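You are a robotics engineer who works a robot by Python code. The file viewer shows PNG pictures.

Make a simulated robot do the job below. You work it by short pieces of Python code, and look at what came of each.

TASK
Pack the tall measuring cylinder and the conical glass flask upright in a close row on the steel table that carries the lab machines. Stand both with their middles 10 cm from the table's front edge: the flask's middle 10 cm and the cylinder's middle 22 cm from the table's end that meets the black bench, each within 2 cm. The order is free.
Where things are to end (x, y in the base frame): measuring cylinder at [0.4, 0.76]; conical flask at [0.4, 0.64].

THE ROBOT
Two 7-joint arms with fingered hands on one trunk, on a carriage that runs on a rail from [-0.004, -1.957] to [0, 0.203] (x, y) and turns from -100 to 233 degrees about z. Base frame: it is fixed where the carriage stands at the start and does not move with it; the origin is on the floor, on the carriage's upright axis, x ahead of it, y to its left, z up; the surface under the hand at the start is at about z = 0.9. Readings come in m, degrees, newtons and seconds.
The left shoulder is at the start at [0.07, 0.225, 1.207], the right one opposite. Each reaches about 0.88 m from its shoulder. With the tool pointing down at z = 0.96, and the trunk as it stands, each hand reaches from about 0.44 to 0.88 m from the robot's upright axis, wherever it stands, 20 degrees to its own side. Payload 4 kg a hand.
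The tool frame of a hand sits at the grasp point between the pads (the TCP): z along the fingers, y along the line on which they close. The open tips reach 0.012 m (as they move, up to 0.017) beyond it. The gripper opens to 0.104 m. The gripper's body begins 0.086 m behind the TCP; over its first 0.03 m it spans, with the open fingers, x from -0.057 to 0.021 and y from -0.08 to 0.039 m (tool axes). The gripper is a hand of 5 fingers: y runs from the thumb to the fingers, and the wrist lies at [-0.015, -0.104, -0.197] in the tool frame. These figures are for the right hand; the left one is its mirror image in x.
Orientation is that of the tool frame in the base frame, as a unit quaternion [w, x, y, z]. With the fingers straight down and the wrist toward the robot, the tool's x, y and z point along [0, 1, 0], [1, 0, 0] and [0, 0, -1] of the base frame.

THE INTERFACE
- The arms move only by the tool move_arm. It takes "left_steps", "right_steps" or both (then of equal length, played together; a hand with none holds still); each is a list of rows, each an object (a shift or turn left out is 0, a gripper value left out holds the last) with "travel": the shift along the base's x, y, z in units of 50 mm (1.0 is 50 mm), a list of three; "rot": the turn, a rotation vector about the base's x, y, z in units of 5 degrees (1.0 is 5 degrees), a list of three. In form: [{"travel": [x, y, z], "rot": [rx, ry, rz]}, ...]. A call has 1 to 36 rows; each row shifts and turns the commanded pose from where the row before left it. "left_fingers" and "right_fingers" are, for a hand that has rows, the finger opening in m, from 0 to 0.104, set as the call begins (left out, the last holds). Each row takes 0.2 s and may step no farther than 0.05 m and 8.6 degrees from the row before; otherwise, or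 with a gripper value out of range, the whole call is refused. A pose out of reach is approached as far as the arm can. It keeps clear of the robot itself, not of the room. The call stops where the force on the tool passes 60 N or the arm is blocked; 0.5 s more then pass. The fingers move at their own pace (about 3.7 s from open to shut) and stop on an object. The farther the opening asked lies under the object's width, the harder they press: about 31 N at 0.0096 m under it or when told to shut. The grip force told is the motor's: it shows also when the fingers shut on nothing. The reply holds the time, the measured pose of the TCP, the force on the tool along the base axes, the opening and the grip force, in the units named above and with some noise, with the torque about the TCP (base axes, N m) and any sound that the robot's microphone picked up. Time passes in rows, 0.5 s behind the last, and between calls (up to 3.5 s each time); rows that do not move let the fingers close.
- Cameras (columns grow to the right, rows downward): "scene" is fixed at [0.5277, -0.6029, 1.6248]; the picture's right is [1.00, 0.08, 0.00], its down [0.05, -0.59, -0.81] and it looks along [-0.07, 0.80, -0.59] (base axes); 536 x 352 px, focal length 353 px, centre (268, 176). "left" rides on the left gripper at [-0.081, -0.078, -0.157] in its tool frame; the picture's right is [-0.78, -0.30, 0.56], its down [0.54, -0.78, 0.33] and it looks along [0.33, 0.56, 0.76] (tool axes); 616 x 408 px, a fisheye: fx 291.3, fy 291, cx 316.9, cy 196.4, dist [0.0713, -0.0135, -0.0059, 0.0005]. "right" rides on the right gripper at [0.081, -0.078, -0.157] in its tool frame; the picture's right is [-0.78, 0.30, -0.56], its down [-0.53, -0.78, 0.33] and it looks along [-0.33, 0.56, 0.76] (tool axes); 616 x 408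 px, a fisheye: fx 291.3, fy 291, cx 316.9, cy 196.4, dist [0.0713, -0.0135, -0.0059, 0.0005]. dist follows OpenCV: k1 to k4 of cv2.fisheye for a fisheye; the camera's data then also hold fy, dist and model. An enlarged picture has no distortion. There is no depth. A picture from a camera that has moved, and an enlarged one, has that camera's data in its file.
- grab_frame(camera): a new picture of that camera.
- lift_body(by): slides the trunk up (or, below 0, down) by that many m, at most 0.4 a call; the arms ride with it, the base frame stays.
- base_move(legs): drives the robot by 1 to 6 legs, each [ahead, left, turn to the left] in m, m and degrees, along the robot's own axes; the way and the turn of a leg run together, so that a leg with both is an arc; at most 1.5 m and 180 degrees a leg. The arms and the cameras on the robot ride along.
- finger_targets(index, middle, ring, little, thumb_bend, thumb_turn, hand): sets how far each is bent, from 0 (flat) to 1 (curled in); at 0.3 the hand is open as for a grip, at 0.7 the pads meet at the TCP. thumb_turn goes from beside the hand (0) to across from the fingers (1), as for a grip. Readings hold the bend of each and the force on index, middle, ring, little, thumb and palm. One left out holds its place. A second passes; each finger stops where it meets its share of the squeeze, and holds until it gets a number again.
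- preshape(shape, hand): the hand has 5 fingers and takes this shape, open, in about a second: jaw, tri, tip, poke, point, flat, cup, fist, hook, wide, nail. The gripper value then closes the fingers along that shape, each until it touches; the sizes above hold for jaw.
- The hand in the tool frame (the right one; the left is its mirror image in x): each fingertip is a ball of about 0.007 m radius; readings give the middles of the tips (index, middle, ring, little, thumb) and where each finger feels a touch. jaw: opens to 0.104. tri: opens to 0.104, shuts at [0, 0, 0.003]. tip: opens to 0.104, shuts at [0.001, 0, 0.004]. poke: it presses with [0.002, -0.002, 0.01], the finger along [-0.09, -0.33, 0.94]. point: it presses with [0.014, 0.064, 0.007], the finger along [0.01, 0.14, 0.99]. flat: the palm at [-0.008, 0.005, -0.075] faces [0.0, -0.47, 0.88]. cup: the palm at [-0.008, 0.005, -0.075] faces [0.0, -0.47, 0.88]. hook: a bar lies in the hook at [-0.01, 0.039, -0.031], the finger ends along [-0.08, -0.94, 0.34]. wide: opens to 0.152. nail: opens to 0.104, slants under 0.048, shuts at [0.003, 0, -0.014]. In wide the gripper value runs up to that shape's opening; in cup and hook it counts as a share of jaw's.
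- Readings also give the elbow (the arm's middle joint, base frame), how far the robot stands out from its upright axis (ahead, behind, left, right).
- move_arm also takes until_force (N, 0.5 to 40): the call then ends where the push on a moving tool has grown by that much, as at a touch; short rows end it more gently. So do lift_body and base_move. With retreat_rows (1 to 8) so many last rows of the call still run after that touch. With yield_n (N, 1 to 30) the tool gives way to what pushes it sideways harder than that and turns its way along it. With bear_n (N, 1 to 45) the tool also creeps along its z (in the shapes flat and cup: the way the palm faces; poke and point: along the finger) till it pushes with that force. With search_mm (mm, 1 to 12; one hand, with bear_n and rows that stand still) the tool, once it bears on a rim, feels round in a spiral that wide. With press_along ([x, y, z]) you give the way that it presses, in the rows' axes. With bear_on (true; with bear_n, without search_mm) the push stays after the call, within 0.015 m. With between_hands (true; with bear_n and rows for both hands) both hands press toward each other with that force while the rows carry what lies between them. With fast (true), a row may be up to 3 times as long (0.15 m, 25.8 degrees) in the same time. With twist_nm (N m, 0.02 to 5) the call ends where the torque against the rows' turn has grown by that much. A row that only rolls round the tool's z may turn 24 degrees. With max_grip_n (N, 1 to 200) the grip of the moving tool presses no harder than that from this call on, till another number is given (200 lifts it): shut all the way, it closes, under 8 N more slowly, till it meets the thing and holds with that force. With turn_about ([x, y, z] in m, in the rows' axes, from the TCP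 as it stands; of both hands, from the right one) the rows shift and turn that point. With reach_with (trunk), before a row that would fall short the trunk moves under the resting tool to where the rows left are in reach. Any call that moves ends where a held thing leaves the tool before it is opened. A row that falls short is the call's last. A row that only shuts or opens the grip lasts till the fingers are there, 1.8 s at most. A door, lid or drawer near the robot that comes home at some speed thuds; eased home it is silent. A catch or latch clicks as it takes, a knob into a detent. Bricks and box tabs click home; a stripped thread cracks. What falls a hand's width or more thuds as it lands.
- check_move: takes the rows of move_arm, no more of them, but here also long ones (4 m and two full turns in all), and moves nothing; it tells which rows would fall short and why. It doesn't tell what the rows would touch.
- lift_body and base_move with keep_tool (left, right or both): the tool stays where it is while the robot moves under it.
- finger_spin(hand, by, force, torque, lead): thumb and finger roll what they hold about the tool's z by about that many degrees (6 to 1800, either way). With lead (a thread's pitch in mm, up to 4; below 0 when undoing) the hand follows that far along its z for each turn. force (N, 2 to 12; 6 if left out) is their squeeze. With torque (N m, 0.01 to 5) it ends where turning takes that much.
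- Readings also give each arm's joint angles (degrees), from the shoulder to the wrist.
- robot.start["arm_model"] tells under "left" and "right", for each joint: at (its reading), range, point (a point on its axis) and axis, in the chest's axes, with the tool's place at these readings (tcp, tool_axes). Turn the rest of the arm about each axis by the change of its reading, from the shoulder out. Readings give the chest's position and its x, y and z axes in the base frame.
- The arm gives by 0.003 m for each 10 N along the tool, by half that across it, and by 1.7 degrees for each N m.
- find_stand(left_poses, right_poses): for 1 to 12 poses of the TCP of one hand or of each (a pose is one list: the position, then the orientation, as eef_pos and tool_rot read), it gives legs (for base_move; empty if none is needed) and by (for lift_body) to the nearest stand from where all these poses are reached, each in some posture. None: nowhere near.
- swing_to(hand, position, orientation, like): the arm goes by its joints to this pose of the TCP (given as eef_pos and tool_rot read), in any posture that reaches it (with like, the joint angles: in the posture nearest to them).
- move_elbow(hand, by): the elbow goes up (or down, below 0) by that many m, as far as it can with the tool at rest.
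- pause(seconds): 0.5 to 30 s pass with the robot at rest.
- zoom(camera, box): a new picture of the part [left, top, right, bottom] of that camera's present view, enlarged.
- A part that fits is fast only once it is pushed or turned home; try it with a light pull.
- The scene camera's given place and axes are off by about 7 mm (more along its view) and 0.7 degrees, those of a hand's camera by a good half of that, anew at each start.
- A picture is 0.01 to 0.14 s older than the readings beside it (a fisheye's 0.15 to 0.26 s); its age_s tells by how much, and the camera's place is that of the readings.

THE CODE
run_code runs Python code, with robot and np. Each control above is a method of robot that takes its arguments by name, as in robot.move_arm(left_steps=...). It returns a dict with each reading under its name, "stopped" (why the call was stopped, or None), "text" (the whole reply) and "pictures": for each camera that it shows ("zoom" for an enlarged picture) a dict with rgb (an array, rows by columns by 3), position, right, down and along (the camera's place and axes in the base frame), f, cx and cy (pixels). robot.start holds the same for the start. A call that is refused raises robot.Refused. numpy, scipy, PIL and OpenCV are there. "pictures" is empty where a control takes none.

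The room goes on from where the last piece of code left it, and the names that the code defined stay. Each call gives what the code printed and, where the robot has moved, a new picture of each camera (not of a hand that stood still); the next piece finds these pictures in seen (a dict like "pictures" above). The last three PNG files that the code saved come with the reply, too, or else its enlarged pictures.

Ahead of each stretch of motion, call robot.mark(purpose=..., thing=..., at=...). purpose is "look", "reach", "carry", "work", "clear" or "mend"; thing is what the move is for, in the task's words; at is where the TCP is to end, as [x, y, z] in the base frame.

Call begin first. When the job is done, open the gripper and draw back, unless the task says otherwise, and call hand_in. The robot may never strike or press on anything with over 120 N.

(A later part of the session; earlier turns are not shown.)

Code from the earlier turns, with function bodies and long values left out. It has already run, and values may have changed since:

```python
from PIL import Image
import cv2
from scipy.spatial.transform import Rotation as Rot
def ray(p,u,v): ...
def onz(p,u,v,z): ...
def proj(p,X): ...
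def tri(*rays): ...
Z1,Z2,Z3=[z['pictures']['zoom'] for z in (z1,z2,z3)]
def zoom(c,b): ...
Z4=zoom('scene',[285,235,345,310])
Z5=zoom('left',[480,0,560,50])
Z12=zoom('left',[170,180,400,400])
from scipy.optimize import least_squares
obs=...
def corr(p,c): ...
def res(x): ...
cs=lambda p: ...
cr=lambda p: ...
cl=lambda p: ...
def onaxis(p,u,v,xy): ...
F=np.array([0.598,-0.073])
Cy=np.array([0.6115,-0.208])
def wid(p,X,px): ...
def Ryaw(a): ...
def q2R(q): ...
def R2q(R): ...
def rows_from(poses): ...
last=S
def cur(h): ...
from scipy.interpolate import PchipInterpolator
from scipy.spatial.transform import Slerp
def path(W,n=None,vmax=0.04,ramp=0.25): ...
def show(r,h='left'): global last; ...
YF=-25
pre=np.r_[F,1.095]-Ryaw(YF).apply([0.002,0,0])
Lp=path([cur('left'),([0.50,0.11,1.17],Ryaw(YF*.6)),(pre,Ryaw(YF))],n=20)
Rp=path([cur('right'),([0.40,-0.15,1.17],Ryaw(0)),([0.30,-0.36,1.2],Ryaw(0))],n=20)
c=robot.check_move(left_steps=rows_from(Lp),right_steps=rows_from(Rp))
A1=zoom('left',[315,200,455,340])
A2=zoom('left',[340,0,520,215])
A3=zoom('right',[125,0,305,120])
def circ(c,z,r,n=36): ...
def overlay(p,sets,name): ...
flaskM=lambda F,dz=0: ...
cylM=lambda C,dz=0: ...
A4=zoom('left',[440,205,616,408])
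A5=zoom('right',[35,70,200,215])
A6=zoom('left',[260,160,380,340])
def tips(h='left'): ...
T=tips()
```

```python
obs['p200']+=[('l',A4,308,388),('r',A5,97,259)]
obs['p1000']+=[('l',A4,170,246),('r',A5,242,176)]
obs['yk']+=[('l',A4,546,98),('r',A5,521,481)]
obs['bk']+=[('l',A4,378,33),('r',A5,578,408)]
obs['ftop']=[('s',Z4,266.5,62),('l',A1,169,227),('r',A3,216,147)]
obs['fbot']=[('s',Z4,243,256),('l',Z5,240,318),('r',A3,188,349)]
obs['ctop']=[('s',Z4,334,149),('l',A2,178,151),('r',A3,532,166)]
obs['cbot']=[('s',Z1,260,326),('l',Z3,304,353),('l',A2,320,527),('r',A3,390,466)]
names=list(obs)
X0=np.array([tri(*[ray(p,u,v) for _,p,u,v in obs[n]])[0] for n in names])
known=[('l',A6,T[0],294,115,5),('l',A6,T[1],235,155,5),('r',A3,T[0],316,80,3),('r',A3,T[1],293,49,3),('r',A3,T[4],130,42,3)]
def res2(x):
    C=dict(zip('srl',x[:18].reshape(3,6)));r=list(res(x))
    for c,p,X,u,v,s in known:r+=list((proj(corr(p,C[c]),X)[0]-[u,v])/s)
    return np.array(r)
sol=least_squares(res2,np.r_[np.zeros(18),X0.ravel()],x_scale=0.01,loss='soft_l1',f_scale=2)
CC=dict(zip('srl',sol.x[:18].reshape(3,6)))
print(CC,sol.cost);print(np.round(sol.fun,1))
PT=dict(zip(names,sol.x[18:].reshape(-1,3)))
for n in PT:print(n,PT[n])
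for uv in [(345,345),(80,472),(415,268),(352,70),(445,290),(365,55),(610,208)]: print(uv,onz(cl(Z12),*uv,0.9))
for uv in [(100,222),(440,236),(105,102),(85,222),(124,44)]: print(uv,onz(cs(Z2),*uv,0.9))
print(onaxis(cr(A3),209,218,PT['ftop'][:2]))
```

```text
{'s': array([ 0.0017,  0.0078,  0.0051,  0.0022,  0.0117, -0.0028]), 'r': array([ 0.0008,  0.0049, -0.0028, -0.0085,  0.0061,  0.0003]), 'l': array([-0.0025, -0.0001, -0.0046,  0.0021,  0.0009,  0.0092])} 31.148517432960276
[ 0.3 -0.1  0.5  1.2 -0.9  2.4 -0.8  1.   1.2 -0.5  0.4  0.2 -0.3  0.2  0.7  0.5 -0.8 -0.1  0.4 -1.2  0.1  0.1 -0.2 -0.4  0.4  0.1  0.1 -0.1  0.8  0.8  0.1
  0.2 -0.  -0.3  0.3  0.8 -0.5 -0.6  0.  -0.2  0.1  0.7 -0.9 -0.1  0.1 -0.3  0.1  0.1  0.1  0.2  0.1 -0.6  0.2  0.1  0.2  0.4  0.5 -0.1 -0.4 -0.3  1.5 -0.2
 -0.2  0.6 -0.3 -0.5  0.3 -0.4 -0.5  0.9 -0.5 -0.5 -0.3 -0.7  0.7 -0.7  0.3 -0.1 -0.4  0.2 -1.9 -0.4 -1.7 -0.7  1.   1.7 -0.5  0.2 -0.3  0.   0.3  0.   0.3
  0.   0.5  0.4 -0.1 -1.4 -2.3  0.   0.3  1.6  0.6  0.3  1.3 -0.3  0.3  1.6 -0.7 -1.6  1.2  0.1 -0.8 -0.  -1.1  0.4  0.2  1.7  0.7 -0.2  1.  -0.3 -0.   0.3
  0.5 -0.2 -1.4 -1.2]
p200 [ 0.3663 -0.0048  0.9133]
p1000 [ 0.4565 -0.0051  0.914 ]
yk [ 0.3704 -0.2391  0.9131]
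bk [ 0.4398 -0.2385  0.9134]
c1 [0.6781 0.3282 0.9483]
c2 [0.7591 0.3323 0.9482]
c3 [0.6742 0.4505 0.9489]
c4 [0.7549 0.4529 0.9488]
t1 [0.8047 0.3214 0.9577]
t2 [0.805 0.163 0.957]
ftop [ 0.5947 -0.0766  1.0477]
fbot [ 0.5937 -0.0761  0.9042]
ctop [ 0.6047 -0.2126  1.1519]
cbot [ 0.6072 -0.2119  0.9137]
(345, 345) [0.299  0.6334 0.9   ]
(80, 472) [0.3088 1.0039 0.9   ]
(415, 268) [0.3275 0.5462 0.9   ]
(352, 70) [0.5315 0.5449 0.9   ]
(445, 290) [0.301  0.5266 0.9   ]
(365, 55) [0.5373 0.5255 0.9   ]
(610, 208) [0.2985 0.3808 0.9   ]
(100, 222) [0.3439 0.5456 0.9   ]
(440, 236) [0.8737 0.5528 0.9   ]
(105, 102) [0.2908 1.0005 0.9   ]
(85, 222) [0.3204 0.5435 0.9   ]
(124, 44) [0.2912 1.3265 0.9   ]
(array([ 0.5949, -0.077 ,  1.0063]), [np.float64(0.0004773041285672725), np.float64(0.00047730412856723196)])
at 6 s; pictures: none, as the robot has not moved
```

```python
F=np.array([0.5945,-0.0765]);Cy=np.array([0.6052,-0.2124])
still=lambda n:[{'travel':[0,0,0],'rot':[0,0,0]}]*n
gF=np.r_[F,1.027]
robot.mark(purpose='reach',thing='conical flask',at=[float(v) for v in gF])
r=robot.move_arm(left_steps=rows_from(path([cur('left'),(gF,Ryaw(YF))],n=6)));show(r)
if r['stopped'] is None and max(r['left_finger forces'])<0.6:
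    show(robot.move_arm(left_steps=still(4),left_fingers=0.0,max_grip_n=15))
```

```text
stopped: None t 7.3
  left_eef_pos [0.5951, -0.0776, 1.0284]
  left_tool_rot [0.001, 0.844, 0.537, 0.001]
  left_wrist_force [0.9, 1.1, -0.3]
  left_ft_torque [0.04, 0.02, -0.03]
  left_finger_gap 0.0697
  left_gripper_force 0.1
  left_shape tri
  left_bend [0.43, 0.43, 0.95, 0.96, 0.43, 0.99]
  left_finger forces [0.1, 0.0, 0.1, 0.0, 0.0, 0.1]
  left_fingertips [[-0.0091, 0.0424, 0.0044], [0.0086, 0.0422, 0.0038], [0.0248, -0.0065, -0.0549], [0.0365, -0.0094, -0.0622], [0.0006, -0.0433, 0.0034]]
  left_joint angles [80.1, 11.9, -74.4, 88.6, 52.0, -78.1, 48.7]
  left_elbow [0.4036, 0.2763, 1.1566]
  left joints allow a turn about the tool's z of [110.0, -100.0]
  trunk travel left (down, up) [-0.702, 0.238]
  robot x, y, heading [0.0022, 0.0001, -0.3]
  chest position [0.0005, 0.0003, 1.2084]
stopped: None t 9.9
  left_eef_pos [0.5952, -0.0776, 1.0282]
  left_tool_rot [0.001, 0.844, 0.537, 0.0]
  left_wrist_force [0.2, -0.5, -0.6]
  left_mean force [-0.05, -0.13, 0.03]
  left_ft_torque [-0.02, -0.01, 0.0]
  left_finger_gap 0.0261
  left_gripper_force 14.7
  left_shape tri
  left_bend [0.61, 0.6, 1.0, 1.0, 0.57, 1.0]
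  left_finger forces [7.3, 7.7, 0.0, 0.1, 14.6, 0.1]
  left_fingertips [[-0.0082, 0.0179, 0.0049], [0.0089, 0.0197, 0.0046], [0.0247, -0.0072, -0.0618], [0.036, -0.0088, -0.0682], [0.0001, -0.0238, 0.0033]]
  left_touch [[-0.0061, 0.0137, 0.0036], [0.0072, 0.0158, 0.0041], None, None, [-0.0005, -0.0198, 0.0027]]
  left_joint angles [80.1, 12.0, -74.4, 88.6, 52.0, -78.1, 48.7]
  left_elbow [0.4052, 0.2774, 1.1549]
  left joints allow a turn about the tool's z of [110.0, -100.0]
  trunk travel left (down, up) [-0.702, 0.238]
  robot x, y, heading [0.0022, 0.0001, -0.3]
  chest position [0.0008, 0.0003, 1.2083]
at 10 s; pictures: scene, left
```

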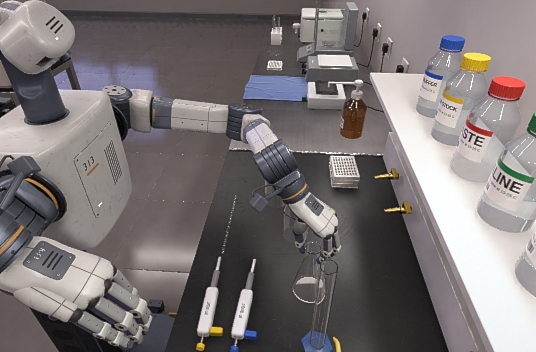

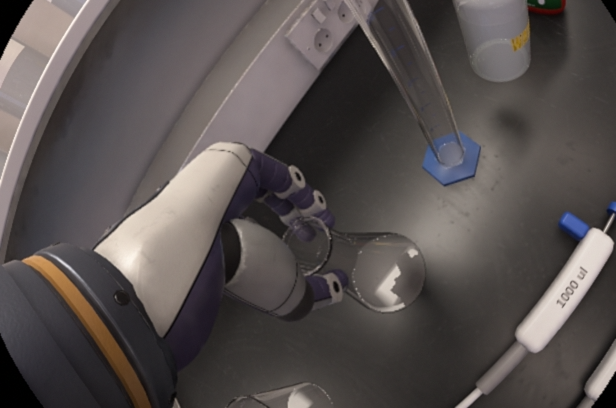

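```python
B0=zoom('left',[275,195,435,335])
gp=cur('left')[0].copy();YP=20
tF=np.array([0.4,0.64,gp[2]])+Ryaw(YP).apply([0,0.002,0])
W=[cur('left'),(gp+[-.002,.002,.06],Ryaw(YF)),([0.555,-0.01,1.17],Ryaw(YF+4)),([0.47,0.30,1.18],Ryaw(0)),([0.407,0.59,1.125],Ryaw(YP-2)),(tF+[0,0,.025],Ryaw(YP))]
Lp=path(W,vmax=0.04);print(len(Lp));print(np.array([p for p,_ in Lp]))
c=robot.check_move(left_steps=rows_from(Lp));print(c['text'])
if 'every row is in reach' in c['text']:
    robot.mark(purpose='carry',thing='conical flask',at=[float(v) for v in tF])
    show(robot.move_arm(left_steps=rows_from(Lp)))
    B1=zoom('left',[275,195,435,335]);B2=zoom('scene',[215,80,315,165])
```

```text
31
[[ 0.5952 -0.0776  1.0282]
 [ 0.5952 -0.0776  1.0308]
 [ 0.5951 -0.0775  1.0388]
 [ 0.5949 -0.0773  1.052 ]
 [ 0.5942 -0.0766  1.0704]
 [ 0.5926 -0.0749  1.0941]
 [ 0.5859 -0.0649  1.1204]
 [ 0.5742 -0.0463  1.1466]
 [ 0.5584 -0.0174  1.1682]
 [ 0.5436  0.019   1.1725]
 [ 0.5312  0.0565  1.1748]
 [ 0.5202  0.0945  1.1765]
 [ 0.5101  0.1328  1.1778]
 [ 0.5005  0.1712  1.1787]
 [ 0.4913  0.2098  1.1794]
 [ 0.4823  0.2483  1.1798]
 [ 0.4732  0.2869  1.18  ]
 [ 0.4638  0.3254  1.1795]
 [ 0.4545  0.3638  1.1773]
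 [ 0.4453  0.4022  1.1734]
 [ 0.4363  0.4403  1.1678]
 [ 0.4277  0.4783  1.1607]
 [ 0.4196  0.516   1.1516]
 [ 0.4126  0.5533  1.1401]
 [ 0.4077  0.5848  1.1275]
 [ 0.4049  0.6075  1.11  ]
 [ 0.4035  0.6209  1.0905]
 [ 0.4026  0.6298  1.0743]
 [ 0.4022  0.6359  1.0626]
 [ 0.4019  0.6395  1.0556]
 [ 0.4019  0.6407  1.0532]]
every row is in reach
left fingertips at the last pose, as now bent (base frame): [[0.421, 0.64, 1.049], [0.417, 0.657, 1.049], [0.386, 0.662, 1.115], [0.381, 0.672, 1.12], [0.379, 0.633, 1.05]]
stopped: None t 16.3
  left_eef_pos [0.4009, 0.6425, 1.0522]
  left_tool_rot [0.002, 0.572, 0.821, -0.001]
  left_wrist_force [0.1, 0.4, -0.8]
  left_ft_torque [0.0, 0.0, -0.03]
  left_finger_gap 0.0252
  left_gripper_force 15.5
  left_shape tri
  left_bend [0.63, 0.6, 1.0, 1.0, 0.58, 1.0]
  left_finger forces [5.9, 8.4, 0.1, 0.0, 13.8, 0.1]
  left_fingertips [[-0.0096, 0.0164, 0.0042], [0.0075, 0.0201, 0.004], [0.024, -0.0037, -0.066], [0.0372, -0.006, -0.0706], [0.0001, -0.0238, 0.0033]]
  left_touch [[-0.0077, 0.0132, 0.0043], [0.0079, 0.0153, 0.0043], None, None, [0.0015, -0.0188, 0.0032]]
  left_joint angles [73.5, 108.7, -72.2, 99.3, 87.3, -55.1, 14.2]
  left_elbow [-0.0165, 0.552, 1.2386]
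  left joints allow a turn about the tool's z of [110.0, -90.0]
  trunk travel left (down, up) [-0.702, 0.238]
  robot x, y, heading [0.0022, 0.0001, -0.3]
  chest position [0.0006, 0.0004, 1.2085]
at 16 s; pictures: scene, left, 034_zoom.png, 037_zoom.png, 038_zoom.png
```

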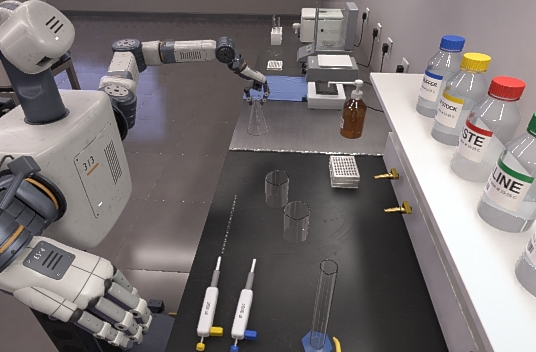

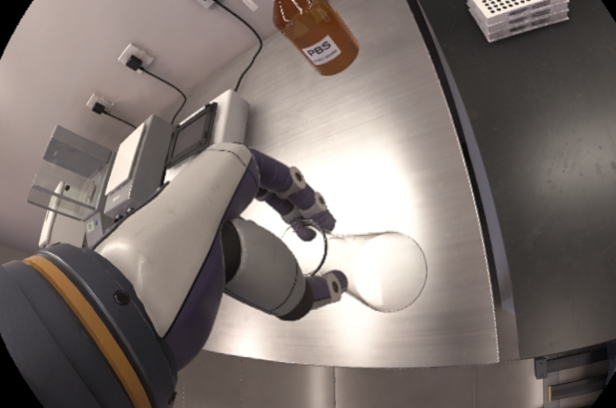

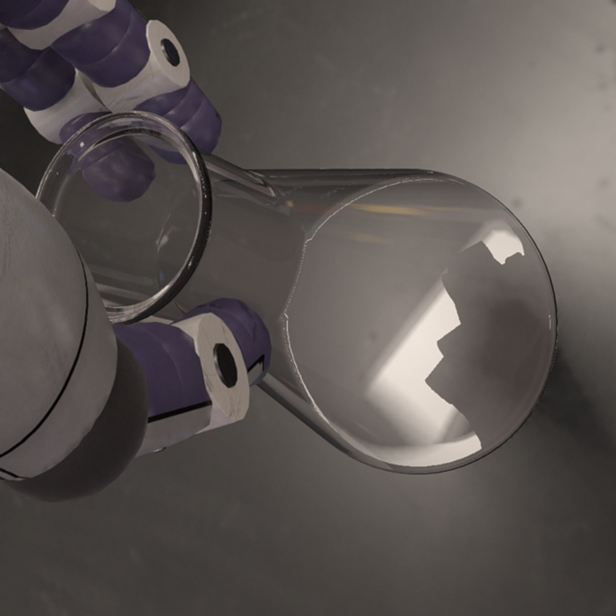

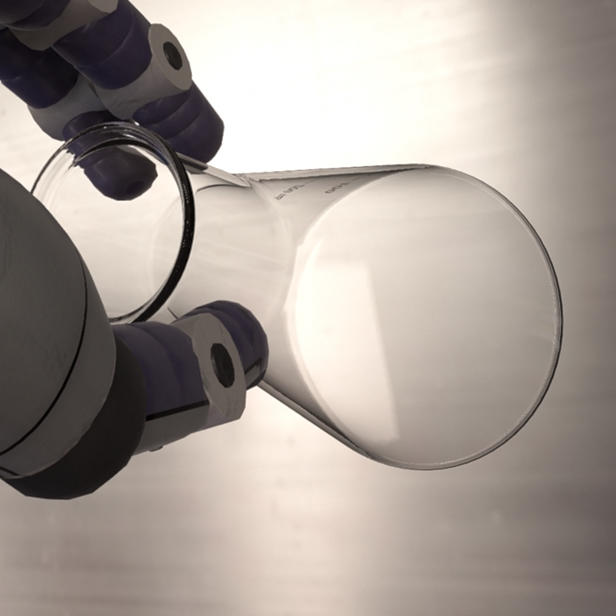

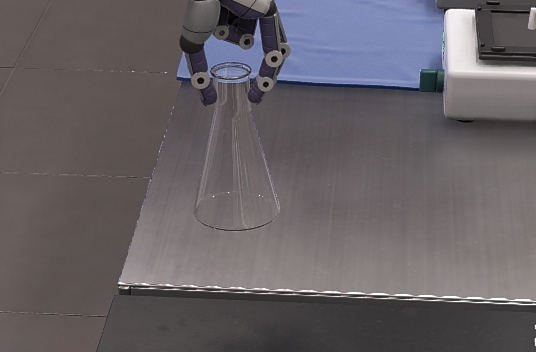

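```python
PL=seen['left']
print('corner',tri(ray(cl(PL),499,361),ray(cs(B2),119,283)),onz(cl(PL),499,361,.9))
print('base',tri(ray(cl(B1),425,316),ray(cs(B2),237,210)))
print('top',tri(ray(cl(B1),110,224),ray(cs(B2),231,71)))
for uv in [(205,349),(350,366),(450,110),(480,225)]:print(onz(cl(PL),*uv,.9))
```

```text
corner (array([0.2983, 0.5435, 0.9011]), [np.float64(0.0006050362779484299), np.float64(0.0006050362779484583)]) [0.2988 0.5436 0.9   ]
base (array([0.3981, 0.6362, 0.9322]), [np.float64(0.000575170554117761), np.float64(0.0005751705541177805)])
top (array([0.3952, 0.64  , 1.0738]), [np.float64(0.0013963451849021663), np.float64(0.0013963451849021596)])
[0.3    0.9784 0.9   ]
[0.2994 0.7044 0.9   ]
[0.5875 0.5418 0.9   ]
[0.4361 0.5432 0.9   ]
at 16 s; pictures: none, as the robot has not moved
```

```python
p,R=cur('left')
e=p+[0.001,0.003,-0.034]
robot.mark(purpose='carry',thing='conical flask',at=[float(e[0]),float(e[1]),1.027])
W=[(p,R),(p+[.0005,.0015,-.008],R),(p+[.001,.003,-.016],R),(p+[.001,.003,-.020],R)]+[(p+[.001,.003,-.020-.002*k],R) for k in range(1,8)]
r=robot.move_arm(left_steps=rows_from(W),until_force=3);show(r);print(r['text'][:300])
B3=zoom('left',[275,195,435,335]);B4=zoom('scene',[215,80,315,165])
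```

```text
stopped: stopped in row 9 (left hand): the force on the tool changed by as much as was asked; the commanded pose now lies on the row's line, as far along as the tool got t 18.8
  left_eef_pos [0.4026, 0.6449, 1.0272]
  left_tool_rot [0.002, 0.572, 0.821, -0.001]
  left_wrist_force [0.3, -0.6, 0.2]
  left_ft_torque [-0.03, 0.01, 0.02]
  left_finger_gap 0.0253
  left_gripper_force 15.1
  left_shape tri
  left_bend [0.62, 0.6, 1.0, 1.0, 0.58, 1.0]
  left_finger forces [5.0, 9.2, 0.1, 0.0, 14.0, 0.0]
  left_fingertips [[-0.0096, 0.0164, 0.0042], [0.0095, 0.0203, 0.0035], [0.024, -0.0037, -0.066], [0.0372, -0.006, -0.0706], [0.0001, -0.0238, 0.0033]]
  left_touch [[-0.0073, 0.0133, 0.0045], [0.0079, 0.0152, 0.0035], None, None, [0.0, -0.0194, 0.0031]]
  left_joint angles [72.0, 108.4, -75.4, 98.9, 86.6, -50.5, 14.6]
  left_elbow [-0.0137, 0.5573, 1.2405]
  left joints allow a turn about the tool's z of [110.0, -100.0]
  trunk travel left (down, up) [-0.703, 0.237]
  robot x, y, heading [0.0022, 0.0001, -0.3]
  chest position [0.0005, 0.0002, 1.2085]
  stopped in row 9 (left hand) the force on the tool changed by as much as was asked; the commanded pose now lies on the row's line, as far along as the tool got
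time: 18.8
left_eef_pos: [0.4026, 0.6449, 1.0272]
left_tool_rot: [0.002, 0.572, 0.821, -0.001]
left_wrist_force: [0.3, -0.6, 0.2]
left_ft_torque: [-0.03, 0.01, 0.02]
left_finger_gap: 0.0253
left_gripper_force: 15.1
left_shape: tri
left_bend: [0.62, 0.6, 1.0, 1.0, 0.58, 1.0]
left_finger forces: [5.0,
at 19 s; pictures: scene, left, 041_zoom.png, 042_zoom.png
```

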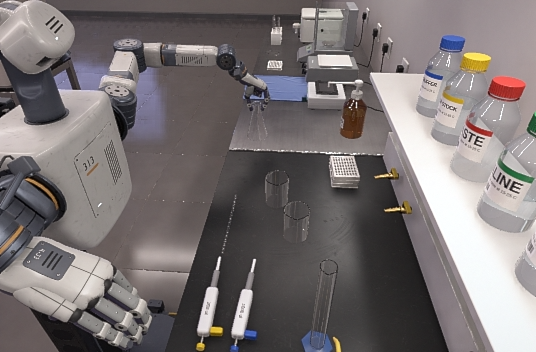

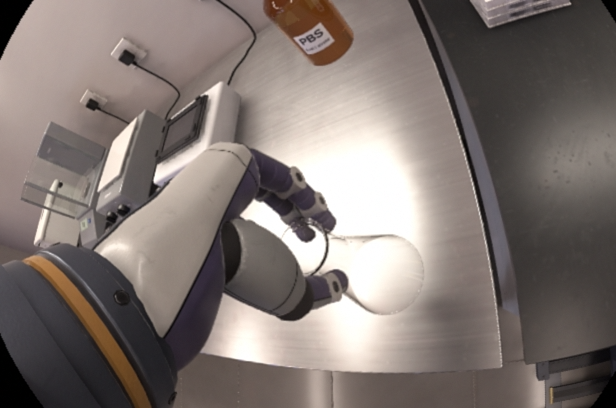

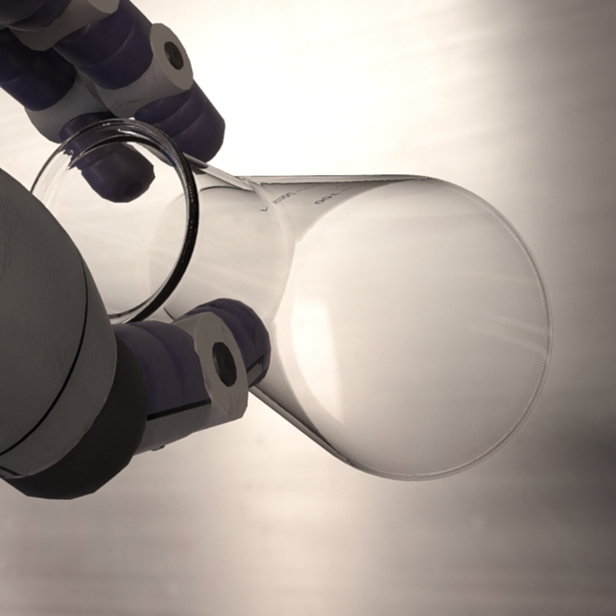

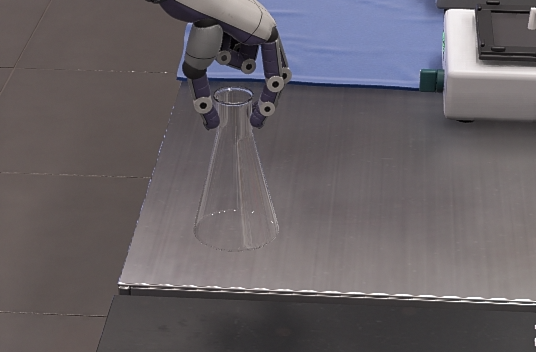

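```python
p,R=cur('left')
robot.mark(purpose='clear',thing='conical flask',at=[float(p[0]),float(p[1]),1.09])
r=robot.move_arm(left_steps=still(1),left_fingers=0.07);show(r)
if r['left_finger_gap']>0.06:
    p,R=cur('left');YC=-25
    W=[(p,R),(p+[0,-.001,.06],R),([0.415,0.56,1.15],Ryaw(YP-3)),([0.50,0.2,1.21],Ryaw(-5)),([0.592,-0.17,1.21],Ryaw(YC+1)),(np.r_[Cy,1.185],Ryaw(YC))]
    Lp=path(W,vmax=0.043);print(len(Lp))
    c=robot.check_move(left_steps=rows_from(Lp));print(c['text'])
    if 'every row is in reach' in c['text']:
        robot.mark(purpose='reach',thing='measuring cylinder',at=[float(Cy[0]),float(Cy[1]),1.128])
        show(robot.move_arm(left_steps=rows_from(Lp)))
        C1=zoom('left',[275,185,465,345]);C2=zoom('scene',[215,80,315,165]);C3=zoom('right',[195,0,330,120])
        overlay(cl(C1),cylM(Cy),'c1.png');overlay(cs(C2),flaskM([0.4,0.64]),'c2.png');overlay(cr(C3),cylM(Cy),'c3.png')
```

```text
stopped: None t 20.3
  left_eef_pos [0.4013, 0.6443, 1.0272]
  left_tool_rot [0.002, 0.572, 0.821, -0.001]
  left_wrist_force [0.2, 0.6, -0.1]
  left_mean force [-0.15, -0.08, 0.1]
  left_ft_torque [0.03, -0.02, -0.04]
  left_finger_gap 0.0706
  left_gripper_force 0.0
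  left_shape tri
  left_bend [0.43, 0.43, 0.96, 0.97, 0.43, 0.99]
  left_finger forces [0.0, 0.0, 0.0, 0.1, 0.0, 0.1]
  left_fingertips [[-0.0092, 0.0419, 0.0044], [0.0094, 0.0425, 0.0039], [0.0249, -0.0077, -0.0555], [0.0368, -0.0094, -0.0627], [-0.0007, -0.0434, 0.0026]]
  left_joint angles [72.1, 108.6, -75.5, 99.1, 86.7, -50.4, 14.6]
  left_elbow [-0.0145, 0.5534, 1.2434]
  left joints allow a turn about the tool's z of [110.0, -100.0]
  trunk travel left (down, up) [-0.703, 0.237]
  robot x, y, heading [0.0022, 0.0001, -0.3]
  chest position [0.0006, 0.0003, 1.2085]
32
every row is in reach
left fingertips at the last pose, as now bent (base frame): [[0.641, -0.239, 1.18], [0.648, -0.222, 1.18], [0.61, -0.187, 1.24], [0.614, -0.175, 1.247], [0.567, -0.194, 1.181]]
stopped: None t 26.9
  left_eef_pos [0.6066, -0.2114, 1.1839]
  left_tool_rot [-0.003, 0.844, 0.536, 0.002]
  left_wrist_force [0.5, -0.1, -0.4]
  left_ft_torque [0.01, 0.02, 0.0]
  left_finger_gap 0.0706
  left_gripper_force 0.0
  left_shape tri
  left_bend [0.43, 0.43, 0.95, 0.96, 0.43, 0.99]
  left_finger forces [0.0, 0.0, 0.0, 0.1, 0.0, 0.1]
  left_fingertips [[-0.0092, 0.0419, 0.0044], [0.0094, 0.0425, 0.0039], [0.0244, -0.0073, -0.0549], [0.0369, -0.0077, -0.0617], [-0.0007, -0.0434, 0.0026]]
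  left_joint angles [109.0, -13.8, -85.9, 50.9, 80.2, -73.5, 42.8]
  left_elbow [0.3769, 0.1242, 1.3165]
  left joints allow a turn about the tool's z of [50.0, -20.0]
  trunk travel left (down, up) [-0.703, 0.237]
  robot x, y, heading [0.0022, 0.0001, -0.3]
  chest position [0.0008, 0.0002, 1.2085]
at 27 s; pictures: scene, left, c1.png, c2.png, c3.png
```

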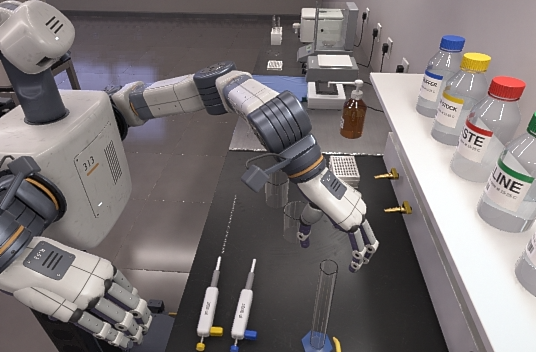

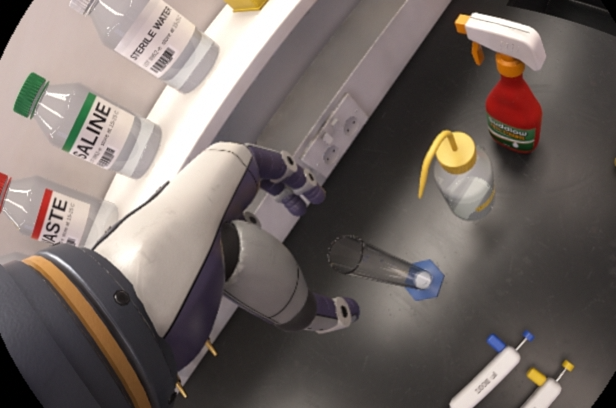

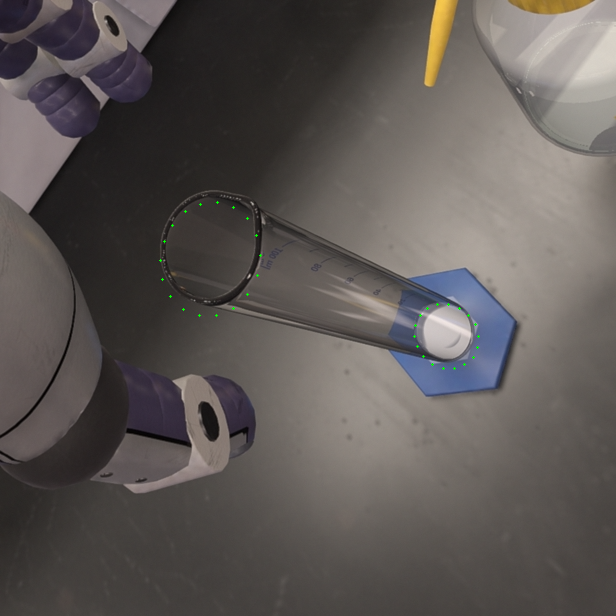

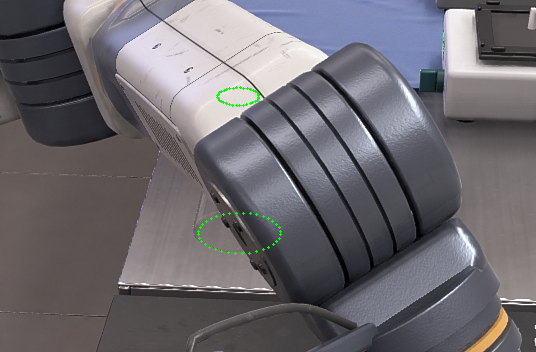

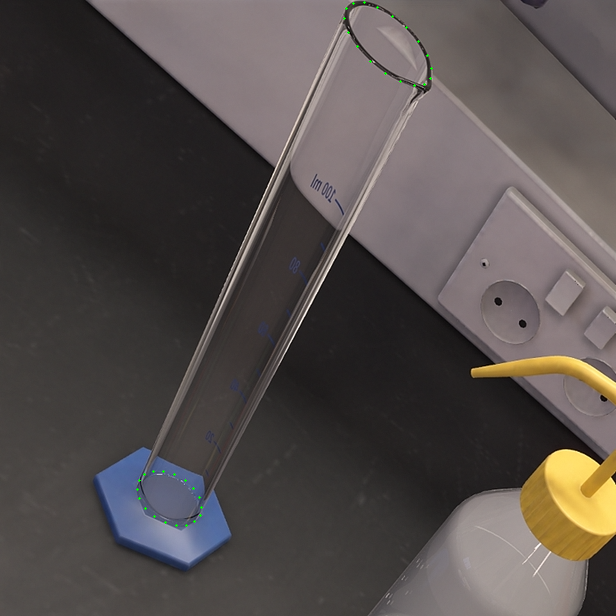

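```python
a=tri(ray(cl(C1),211,249),ray(cr(C3),388,44),ray(cs(Z4),334,149));b=onz(cl(C1),211,249,1.152);print(a,b,onz(cl(C1),447,331,.914))
Cy=(a[0][:2]+b[:2])/2;print(Cy)
gC=np.r_[Cy,1.127]
robot.mark(purpose='reach',thing='measuring cylinder',at=[float(v) for v in gC])
r=robot.move_arm(left_steps=rows_from(path([cur('left'),(gC,cur('left')[1])],n=6)));show(r)
if r['stopped'] is None and max(r['left_finger forces'])<0.6 and np.linalg.norm(cur('left')[0][:2]-Cy)<0.003:
    show(robot.move_arm(left_steps=still(2),left_fingers=0.0,max_grip_n=15))
    C4=zoom('left',[275,185,465,345])
```

```text
(array([ 0.6051, -0.2134,  1.1526]), [np.float64(0.001475911403578986), np.float64(0.001163867784065965), np.float64(0.00043480076232442065)]) [ 0.6062 -0.2146  1.152 ] [ 0.6065 -0.2144  0.914 ]
[ 0.6056 -0.214 ]
stopped: None t 28.5
  left_eef_pos [0.6049, -0.2159, 1.1259]
  left_tool_rot [-0.002, 0.844, 0.536, 0.002]
  left_wrist_force [0.5, -1.1, 0.3]
  left_ft_torque [0.02, 0.0, 0.0]
  left_finger_gap 0.0706
  left_gripper_force 0.1
  left_shape tri
  left_bend [0.43, 0.43, 0.95, 0.96, 0.43, 0.99]
  left_finger forces [0.0, 0.0, 0.0, 0.0, 0.0, 0.0]
  left_fingertips [[-0.0092, 0.0419, 0.0044], [0.0094, 0.0425, 0.0039], [0.0244, -0.0073, -0.0549], [0.0369, -0.0077, -0.0617], [-0.0007, -0.0434, 0.0026]]
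  left_joint angles [103.8, -12.3, -88.7, 56.5, 75.4, -70.1, 47.8]
  left_elbow [0.3908, 0.1332, 1.2868]
  left joints allow a turn about the tool's z of [60.0, -20.0]
  trunk travel left (down, up) [-0.703, 0.237]
  robot x, y, heading [0.0022, 0.0001, -0.3]
  chest position [0.0006, 0.0003, 1.2085]
stopped: None t 31.5
  left_eef_pos [0.605, -0.216, 1.1257]
  left_tool_rot [-0.002, 0.844, 0.536, 0.002]
  left_wrist_force [-0.4, 0.6, -0.5]
  left_mean force [-0.06, -0.04, 0.19]
  left_ft_torque [0.0, -0.04, 0.0]
  left_finger_gap 0.0219
  left_gripper_force 10.1
  left_shape tri
  left_bend [0.64, 0.63, 1.0, 1.0, 0.59, 1.0]
  left_finger forces [5.8, 6.1, 0.0, 0.1, 10.1, 0.1]
  left_fingertips [[-0.0098, 0.0137, 0.0035], [0.0086, 0.0168, 0.0041], [0.0249, -0.007, -0.0622], [0.0364, -0.0071, -0.0678], [-0.0013, -0.0225, 0.0036]]
  left_touch [[-0.0063, 0.0095, 0.0043], [0.0062, 0.0128, 0.0039], None, None, [-0.0021, -0.0171, 0.0026]]
  left_joint angles [103.8, -12.3, -88.7, 56.5, 75.4, -70.1, 47.8]
  left_elbow [0.3908, 0.1332, 1.2868]
  left joints allow a turn about the tool's z of [60.0, -20.0]
  trunk travel left (down, up) [-0.703, 0.237]
  robot x, y, heading [0.0022, 0.0001, -0.3]
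  chest position [0.0008, 0.0003, 1.2084]
at 31 s; pictures: scene, left, 053_zoom.png
```

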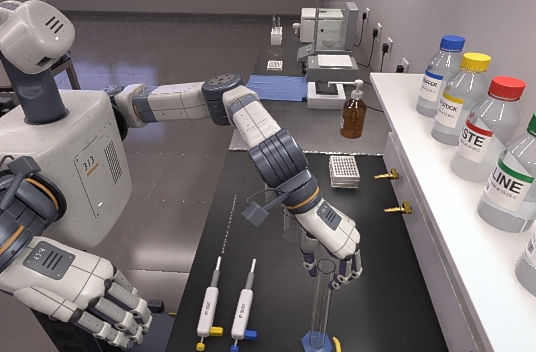

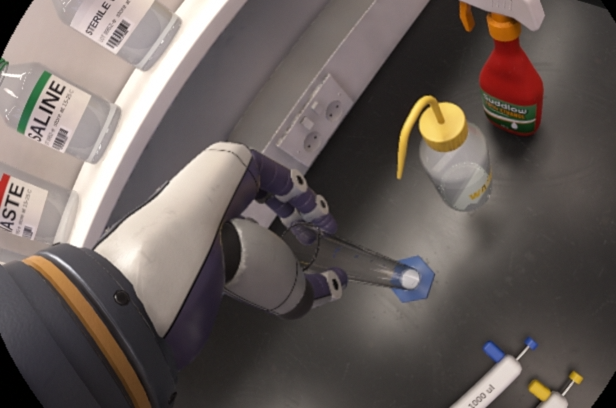

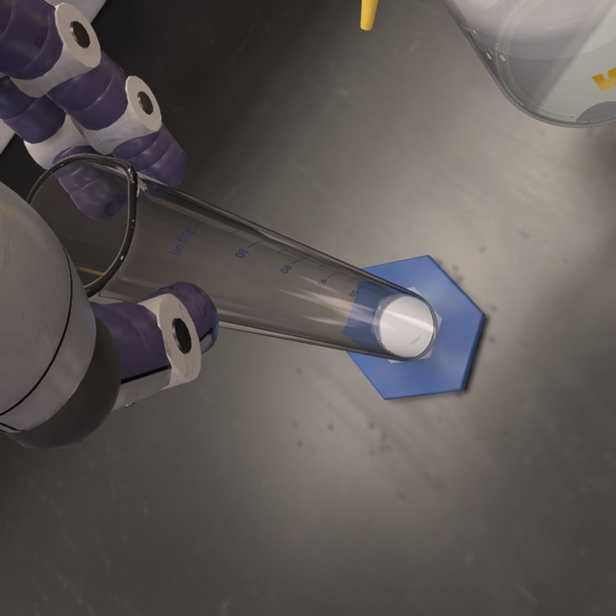

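```python
gp2,R0=cur('left');YP2=25
RP2=Rot.from_euler('z',YP2-YC,degrees=True)*R0
tC=np.array([0.4,0.761,gp2[2]])+Ryaw(YP2).apply([-0.001,0.003,0])
W=[(gp2,R0),(gp2+[-.004,.008,.05],R0),([0.565,-0.09,1.26],Ryaw(YC+5)),([0.52,0.10,1.29],Ryaw(-10)),([0.43,0.55,1.315],Ryaw(15)),([0.412,0.70,1.305],Ryaw(22)),([0.404,0.755,1.23],Ryaw(YP2)),(tC+[0,0,.025],RP2)]
Lp=path(W,vmax=0.038,ramp=0.24);print(len(Lp));print(np.array([p for p,_ in Lp]))
c=robot.check_move(left_steps=rows_from(Lp));print(c['text'])
if 'every row is in reach' in c['text']:
    robot.mark(purpose='carry',thing='measuring cylinder',at=[float(v) for v in tC])
    show(robot.move_arm(left_steps=rows_from(Lp)))
    D1=zoom('left',[275,185,465,345]);D2=zoom('scene',[205,55,325,165])
```

```text
43
[[ 0.605  -0.216   1.1257]
 [ 0.6049 -0.216   1.1275]
 [ 0.6047 -0.2158  1.1331]
 [ 0.6042 -0.215   1.1423]
 [ 0.6033 -0.2131  1.1551]
 [ 0.6016 -0.2093  1.1712]
 [ 0.5984 -0.2013  1.1895]
 [ 0.5933 -0.1862  1.2074]
 [ 0.5867 -0.1652  1.2243]
 [ 0.5789 -0.1391  1.24  ]
 [ 0.57   -0.1081  1.254 ]
 [ 0.5606 -0.0735  1.2644]
 [ 0.5517 -0.0381  1.2721]
 [ 0.5431 -0.0024  1.2783]
 [ 0.5348  0.0337  1.2832]
 [ 0.5266  0.0699  1.2872]
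 [ 0.5187  0.1061  1.2905]
 [ 0.5106  0.1424  1.2937]
 [ 0.5026  0.1787  1.2968]
 [ 0.4945  0.215   1.2997]
 [ 0.4865  0.2514  1.3025]
 [ 0.4786  0.2878  1.3051]
 [ 0.4709  0.3242  1.3074]
 [ 0.4634  0.3607  1.3095]
 [ 0.4562  0.3972  1.3113]
 [ 0.4492  0.4338  1.3128]
 [ 0.4427  0.4705  1.314 ]
 [ 0.4365  0.5073  1.3147]
 [ 0.4308  0.5442  1.315 ]
 [ 0.4259  0.5812  1.3146]
 [ 0.4215  0.6182  1.3132]
 [ 0.4174  0.6552  1.3106]
 [ 0.4131  0.692   1.3063]
 [ 0.4088  0.7223  1.2909]
 [ 0.4061  0.741   1.2659]
 [ 0.4044  0.7524  1.2407]
 [ 0.4037  0.7568  1.2171]
 [ 0.4034  0.7591  1.1969]
 [ 0.4033  0.7604  1.1803]
 [ 0.4032  0.7611  1.1674]
 [ 0.4031  0.7613  1.1581]
 [ 0.4031  0.7614  1.1526]
 [ 0.4031  0.7614  1.1507]]
Traceback (most recent call last):
  File "code18", line 6, in <module>
    c=robot.check_move(left_steps=rows_from(Lp));print(c['text'])
Refused: the rows must be a list of 1 to 36 entries
at 31 s; pictures: none, as the robot has not moved
```

```python
Lp=path(W,n=36,ramp=0.22);print(max(np.linalg.norm(r_['travel']) for r_ in rows_from(Lp)))
c=robot.check_move(left_steps=rows_from(Lp));print(c['text'])
if 'every row is in reach' in c['text']:
    robot.mark(purpose='carry',thing='measuring cylinder',at=[float(v) for v in tC])
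    show(robot.move_arm(left_steps=rows_from(Lp)))
    D1=zoom('left',[275,185,465,345]);D2=zoom('scene',[205,55,325,165])
```

```text
0.8481511500638523
every row is in reach
left fingertips at the last pose, as now bent (base frame): [[0.42, 0.76, 1.149], [0.415, 0.778, 1.149], [0.386, 0.782, 1.216], [0.382, 0.792, 1.221], [0.384, 0.752, 1.15]]
stopped: None t 39.2
  left_eef_pos [0.4022, 0.7619, 1.1523]
  left_tool_rot [0.0, 0.536, 0.844, -0.001]
  left_wrist_force [-0.4, -0.3, -0.9]
  left_ft_torque [-0.02, 0.03, 0.0]
  left_finger_gap 0.0197
  left_gripper_force 15.3
  left_shape tri
  left_bend [0.64, 0.63, 1.0, 1.0, 0.59, 1.0]
  left_finger forces [6.0, 7.4, 0.0, 0.0, 13.5, 0.1]
  left_fingertips [[-0.0099, 0.0136, 0.0039], [0.0086, 0.0168, 0.0041], [0.0257, -0.0035, -0.0645], [0.0375, -0.0061, -0.0707], [-0.0004, -0.0211, 0.0025]]
  left_touch [[-0.0075, 0.0102, 0.0042], [0.0069, 0.0132, 0.0036], None, None, [0.0, -0.0165, 0.0026]]
  left_joint angles [112.3, 93.8, -82.0, 66.2, 79.1, -80.1, -5.5]
  left_elbow [0.0654, 0.565, 1.2105]
  left joints allow a turn about the tool's z of [50.0, -130.0]
  trunk travel left (down, up) [-0.703, 0.237]
  robot x, y, heading [0.0022, 0.0001, -0.3]
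  chest position [0.0016, 0.0002, 1.208]
at 39 s; pictures: scene, left, 057_zoom.png, 058_zoom.png
```

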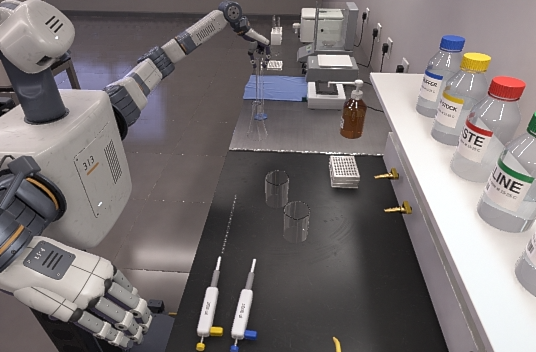

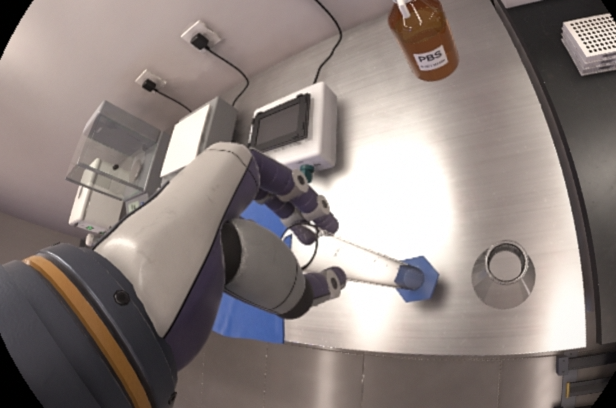

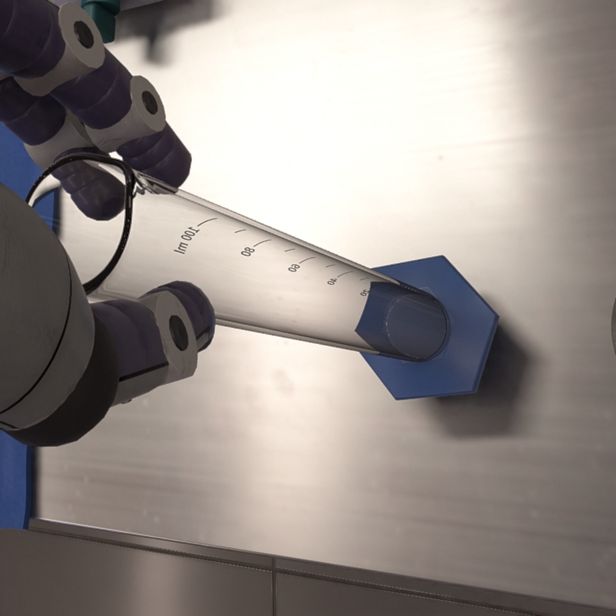

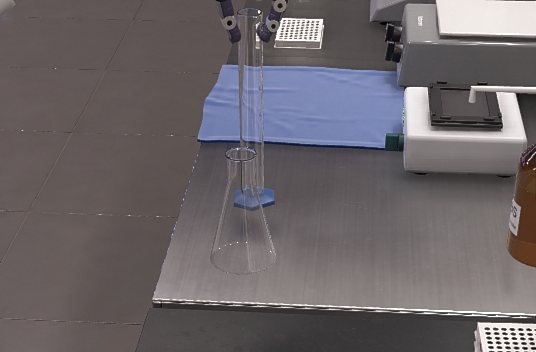

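```python
p,R=cur('left');dz=p[2]-gp2[2]
b=onz(cl(D1),418,324,.914+dz);print('foot',b,tri(ray(cl(D1),418,324),ray(cs(D2),254,196)))
PL=seen['left'];print('flask',onz(cl(PL),503.5,277,.905),onz(cl(PL),506,264,1.048),'corner',onz(cl(PL),585,347,.9))
d=np.array([0.4,0.761])-b[:2];print(d)
if np.linalg.norm(d)<0.015:
    robot.mark(purpose='carry',thing='measuring cylinder',at=[float(p[0]+d[0]),float(p[1]+d[1]),1.125])
    W=[(p,R),(p+np.r_[d*.5,-.008],R),(p+np.r_[d*.9,-.016],R),(p+np.r_[d,-.021],R)]+[(p+np.r_[d,-.021-.002*k],R) for k in range(1,8)]
    r=robot.move_arm(left_steps=rows_from(W),until_force=3);show(r)
    D3=zoom('left',[275,185,465,345]);D4=zoom('scene',[205,55,325,165])
```

```text
foot [0.4016 0.7593 0.9406] (array([0.4008, 0.7607, 0.9346]), [np.float64(0.0013680987503072058), np.float64(0.0013680987503071809)])
flask [0.3976 0.648  0.905 ] [0.3968 0.6476 1.048 ] corner [0.2987 0.5458 0.9   ]
[-0.0016  0.0017]
stopped: stopped in row 8 (left hand): the force on the tool changed by as much as was asked; the commanded pose now lies on the row's line, as far along as the tool got t 41.5
  left_eef_pos [0.4014, 0.7643, 1.1273]
  left_tool_rot [0.0, 0.536, 0.844, -0.001]
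  left_wrist_force [0.6, 0.1, 0.3]
  left_ft_torque [0.02, 0.01, 0.0]
  left_finger_gap 0.0206
  left_gripper_force 15.0
  left_shape tri
  left_bend [0.65, 0.63, 1.0, 1.0, 0.59, 1.0]
  left_finger forces [7.7, 8.2, 0.1, 0.0, 14.1, 0.1]
  left_fingertips [[-0.0085, 0.0141, 0.0041], [0.0086, 0.0168, 0.0041], [0.0257, -0.0035, -0.0645], [0.0375, -0.0061, -0.0707], [0.0, -0.0227, 0.003]]
  left_touch [[-0.0055, 0.0093, 0.0041], [0.0069, 0.0124, 0.0039], None, None, [0.0006, -0.0171, 0.0037]]
  left_joint angles [112.5, 95.7, -86.2, 67.6, 80.8, -76.5, -5.4]
  left_elbow [0.0548, 0.5668, 1.2044]
  left joints allow a turn about the tool's z of [50.0, -130.0]
  trunk travel left (down, up) [-0.702, 0.238]
  robot x, y, heading [0.0022, 0.0001, -0.3]
  chest position [-0.0003, 0.0007, 1.2064]
  stopped in row 8 (left hand) the force on the tool changed by as much as was asked; the commanded pose now lies on the row's line, as far along as the tool got
at 42 s; pictures: scene, left, 061_zoom.png, 062_zoom.png
```

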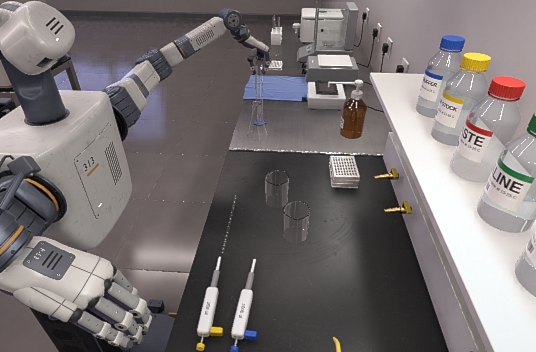

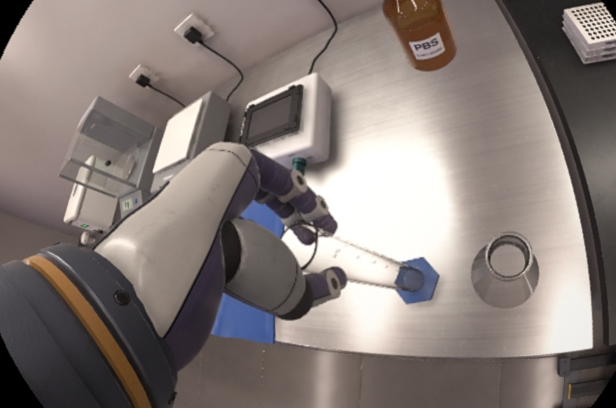

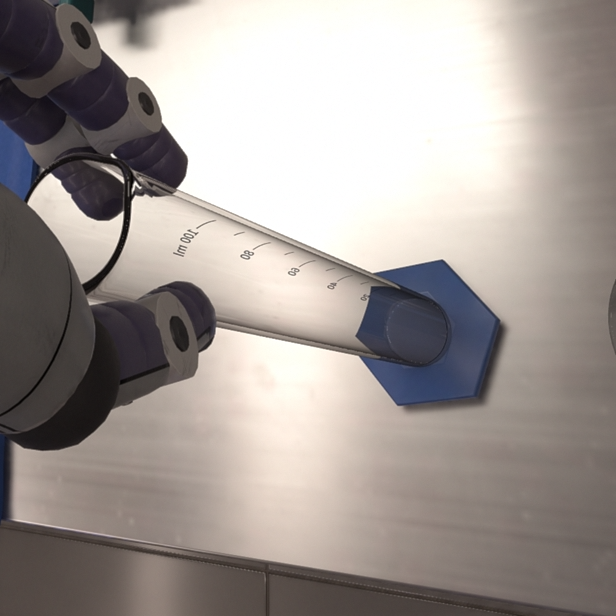

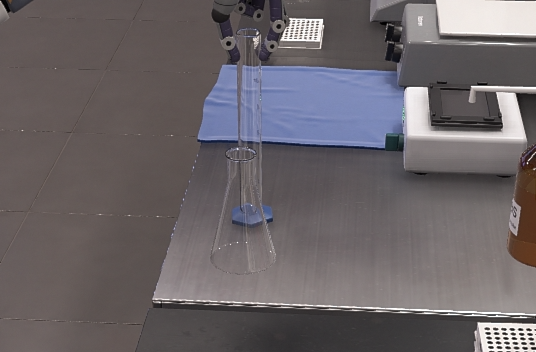

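```python
endp=[0.33,0.64,1.25]
robot.mark(purpose='clear',thing='measuring cylinder',at=endp)
r=robot.move_arm(left_steps=still(1),left_fingers=0.07);show(r)
if r['left_finger_gap']>0.06 and max(r['left_finger forces'])<0.5:
    p,R=cur('left')
    Lp=path([(p,R),(p+[0,0,.065],R),([0.38,0.73,1.238],R),(endp,R)],n=11,ramp=0.35)
    c=robot.check_move(left_steps=rows_from(Lp));print(c['text'])
    if 'every row is in reach' in c['text']:
        show(robot.move_arm(left_steps=rows_from(Lp),left_fingers=0.104))
        E1=zoom('scene',[205,55,325,165]);E2=zoom('left',[310,220,510,380])
```

```text
stopped: None t 43.1
  left_eef_pos [0.4015, 0.7642, 1.1271]
  left_tool_rot [0.0, 0.536, 0.844, -0.001]
  left_wrist_force [-1.0, 0.1, 0.0]
  left_mean force [-0.06, 0.2, -0.11]
  left_ft_torque [0.01, 0.03, 0.0]
  left_finger_gap 0.0715
  left_gripper_force 0.0
  left_shape tri
  left_bend [0.42, 0.43, 0.96, 0.97, 0.43, 0.99]
  left_finger forces [0.0, 0.0, 0.0, 0.0, 0.0, 0.1]
  left_fingertips [[-0.0092, 0.0414, 0.0029], [0.0089, 0.0429, 0.0043], [0.0244, -0.0083, -0.0559], [0.0359, -0.0082, -0.0628], [0.0002, -0.0434, 0.0034]]
  left_joint angles [112.4, 95.7, -86.2, 67.7, 80.8, -76.4, -5.4]
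  left_elbow [0.0561, 0.5663, 1.2034]
  left joints allow a turn about the tool's z of [50.0, -130.0]
  trunk travel left (down, up) [-0.702, 0.238]
  robot x, y, heading [0.0022, 0.0001, -0.3]
  chest position [-0.0002, 0.0007, 1.2064]
every row is in reach
left fingertips at the last pose, as now bent (base frame): [[0.372, 0.649, 1.245], [0.364, 0.665, 1.245], [0.312, 0.659, 1.305], [0.307, 0.668, 1.312], [0.291, 0.622, 1.246]]
stopped: None t 45.8
  left_eef_pos [0.3297, 0.6399, 1.2498]
  left_tool_rot [0.001, 0.536, 0.844, -0.001]
  left_wrist_force [-0.2, -0.5, -0.1]
  left_ft_torque [-0.01, 0.0, 0.01]
  left_finger_gap 0.097
  left_gripper_force 0.0
  left_shape tri
  left_bend [0.32, 0.3, 0.95, 0.96, 0.34, 0.98]
  left_finger forces [0.0, 0.0, 0.0, 0.0, 0.0, 0.0]
  left_fingertips [[-0.0083, 0.0554, 0.0032], [0.0091, 0.0585, 0.0041], [0.0249, -0.007, -0.0558], [0.0351, -0.0083, -0.0618], [0.0002, -0.0597, 0.001]]
  left_joint angles [126.7, 98.8, -73.4, 94.0, 75.6, -107.0, 11.1]
  left_elbow [0.0365, 0.5644, 1.1916]
  left joints allow a turn about the tool's z of [50.0, -30.0]
  trunk travel left (down, up) [-0.702, 0.238]
  robot x, y, heading [0.0022, 0.0001, -0.3]
  chest position [0.0001, -0.0001, 1.2063]
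at 46 s; pictures: scene, left, 067_zoom.png, 068_zoom.png
```

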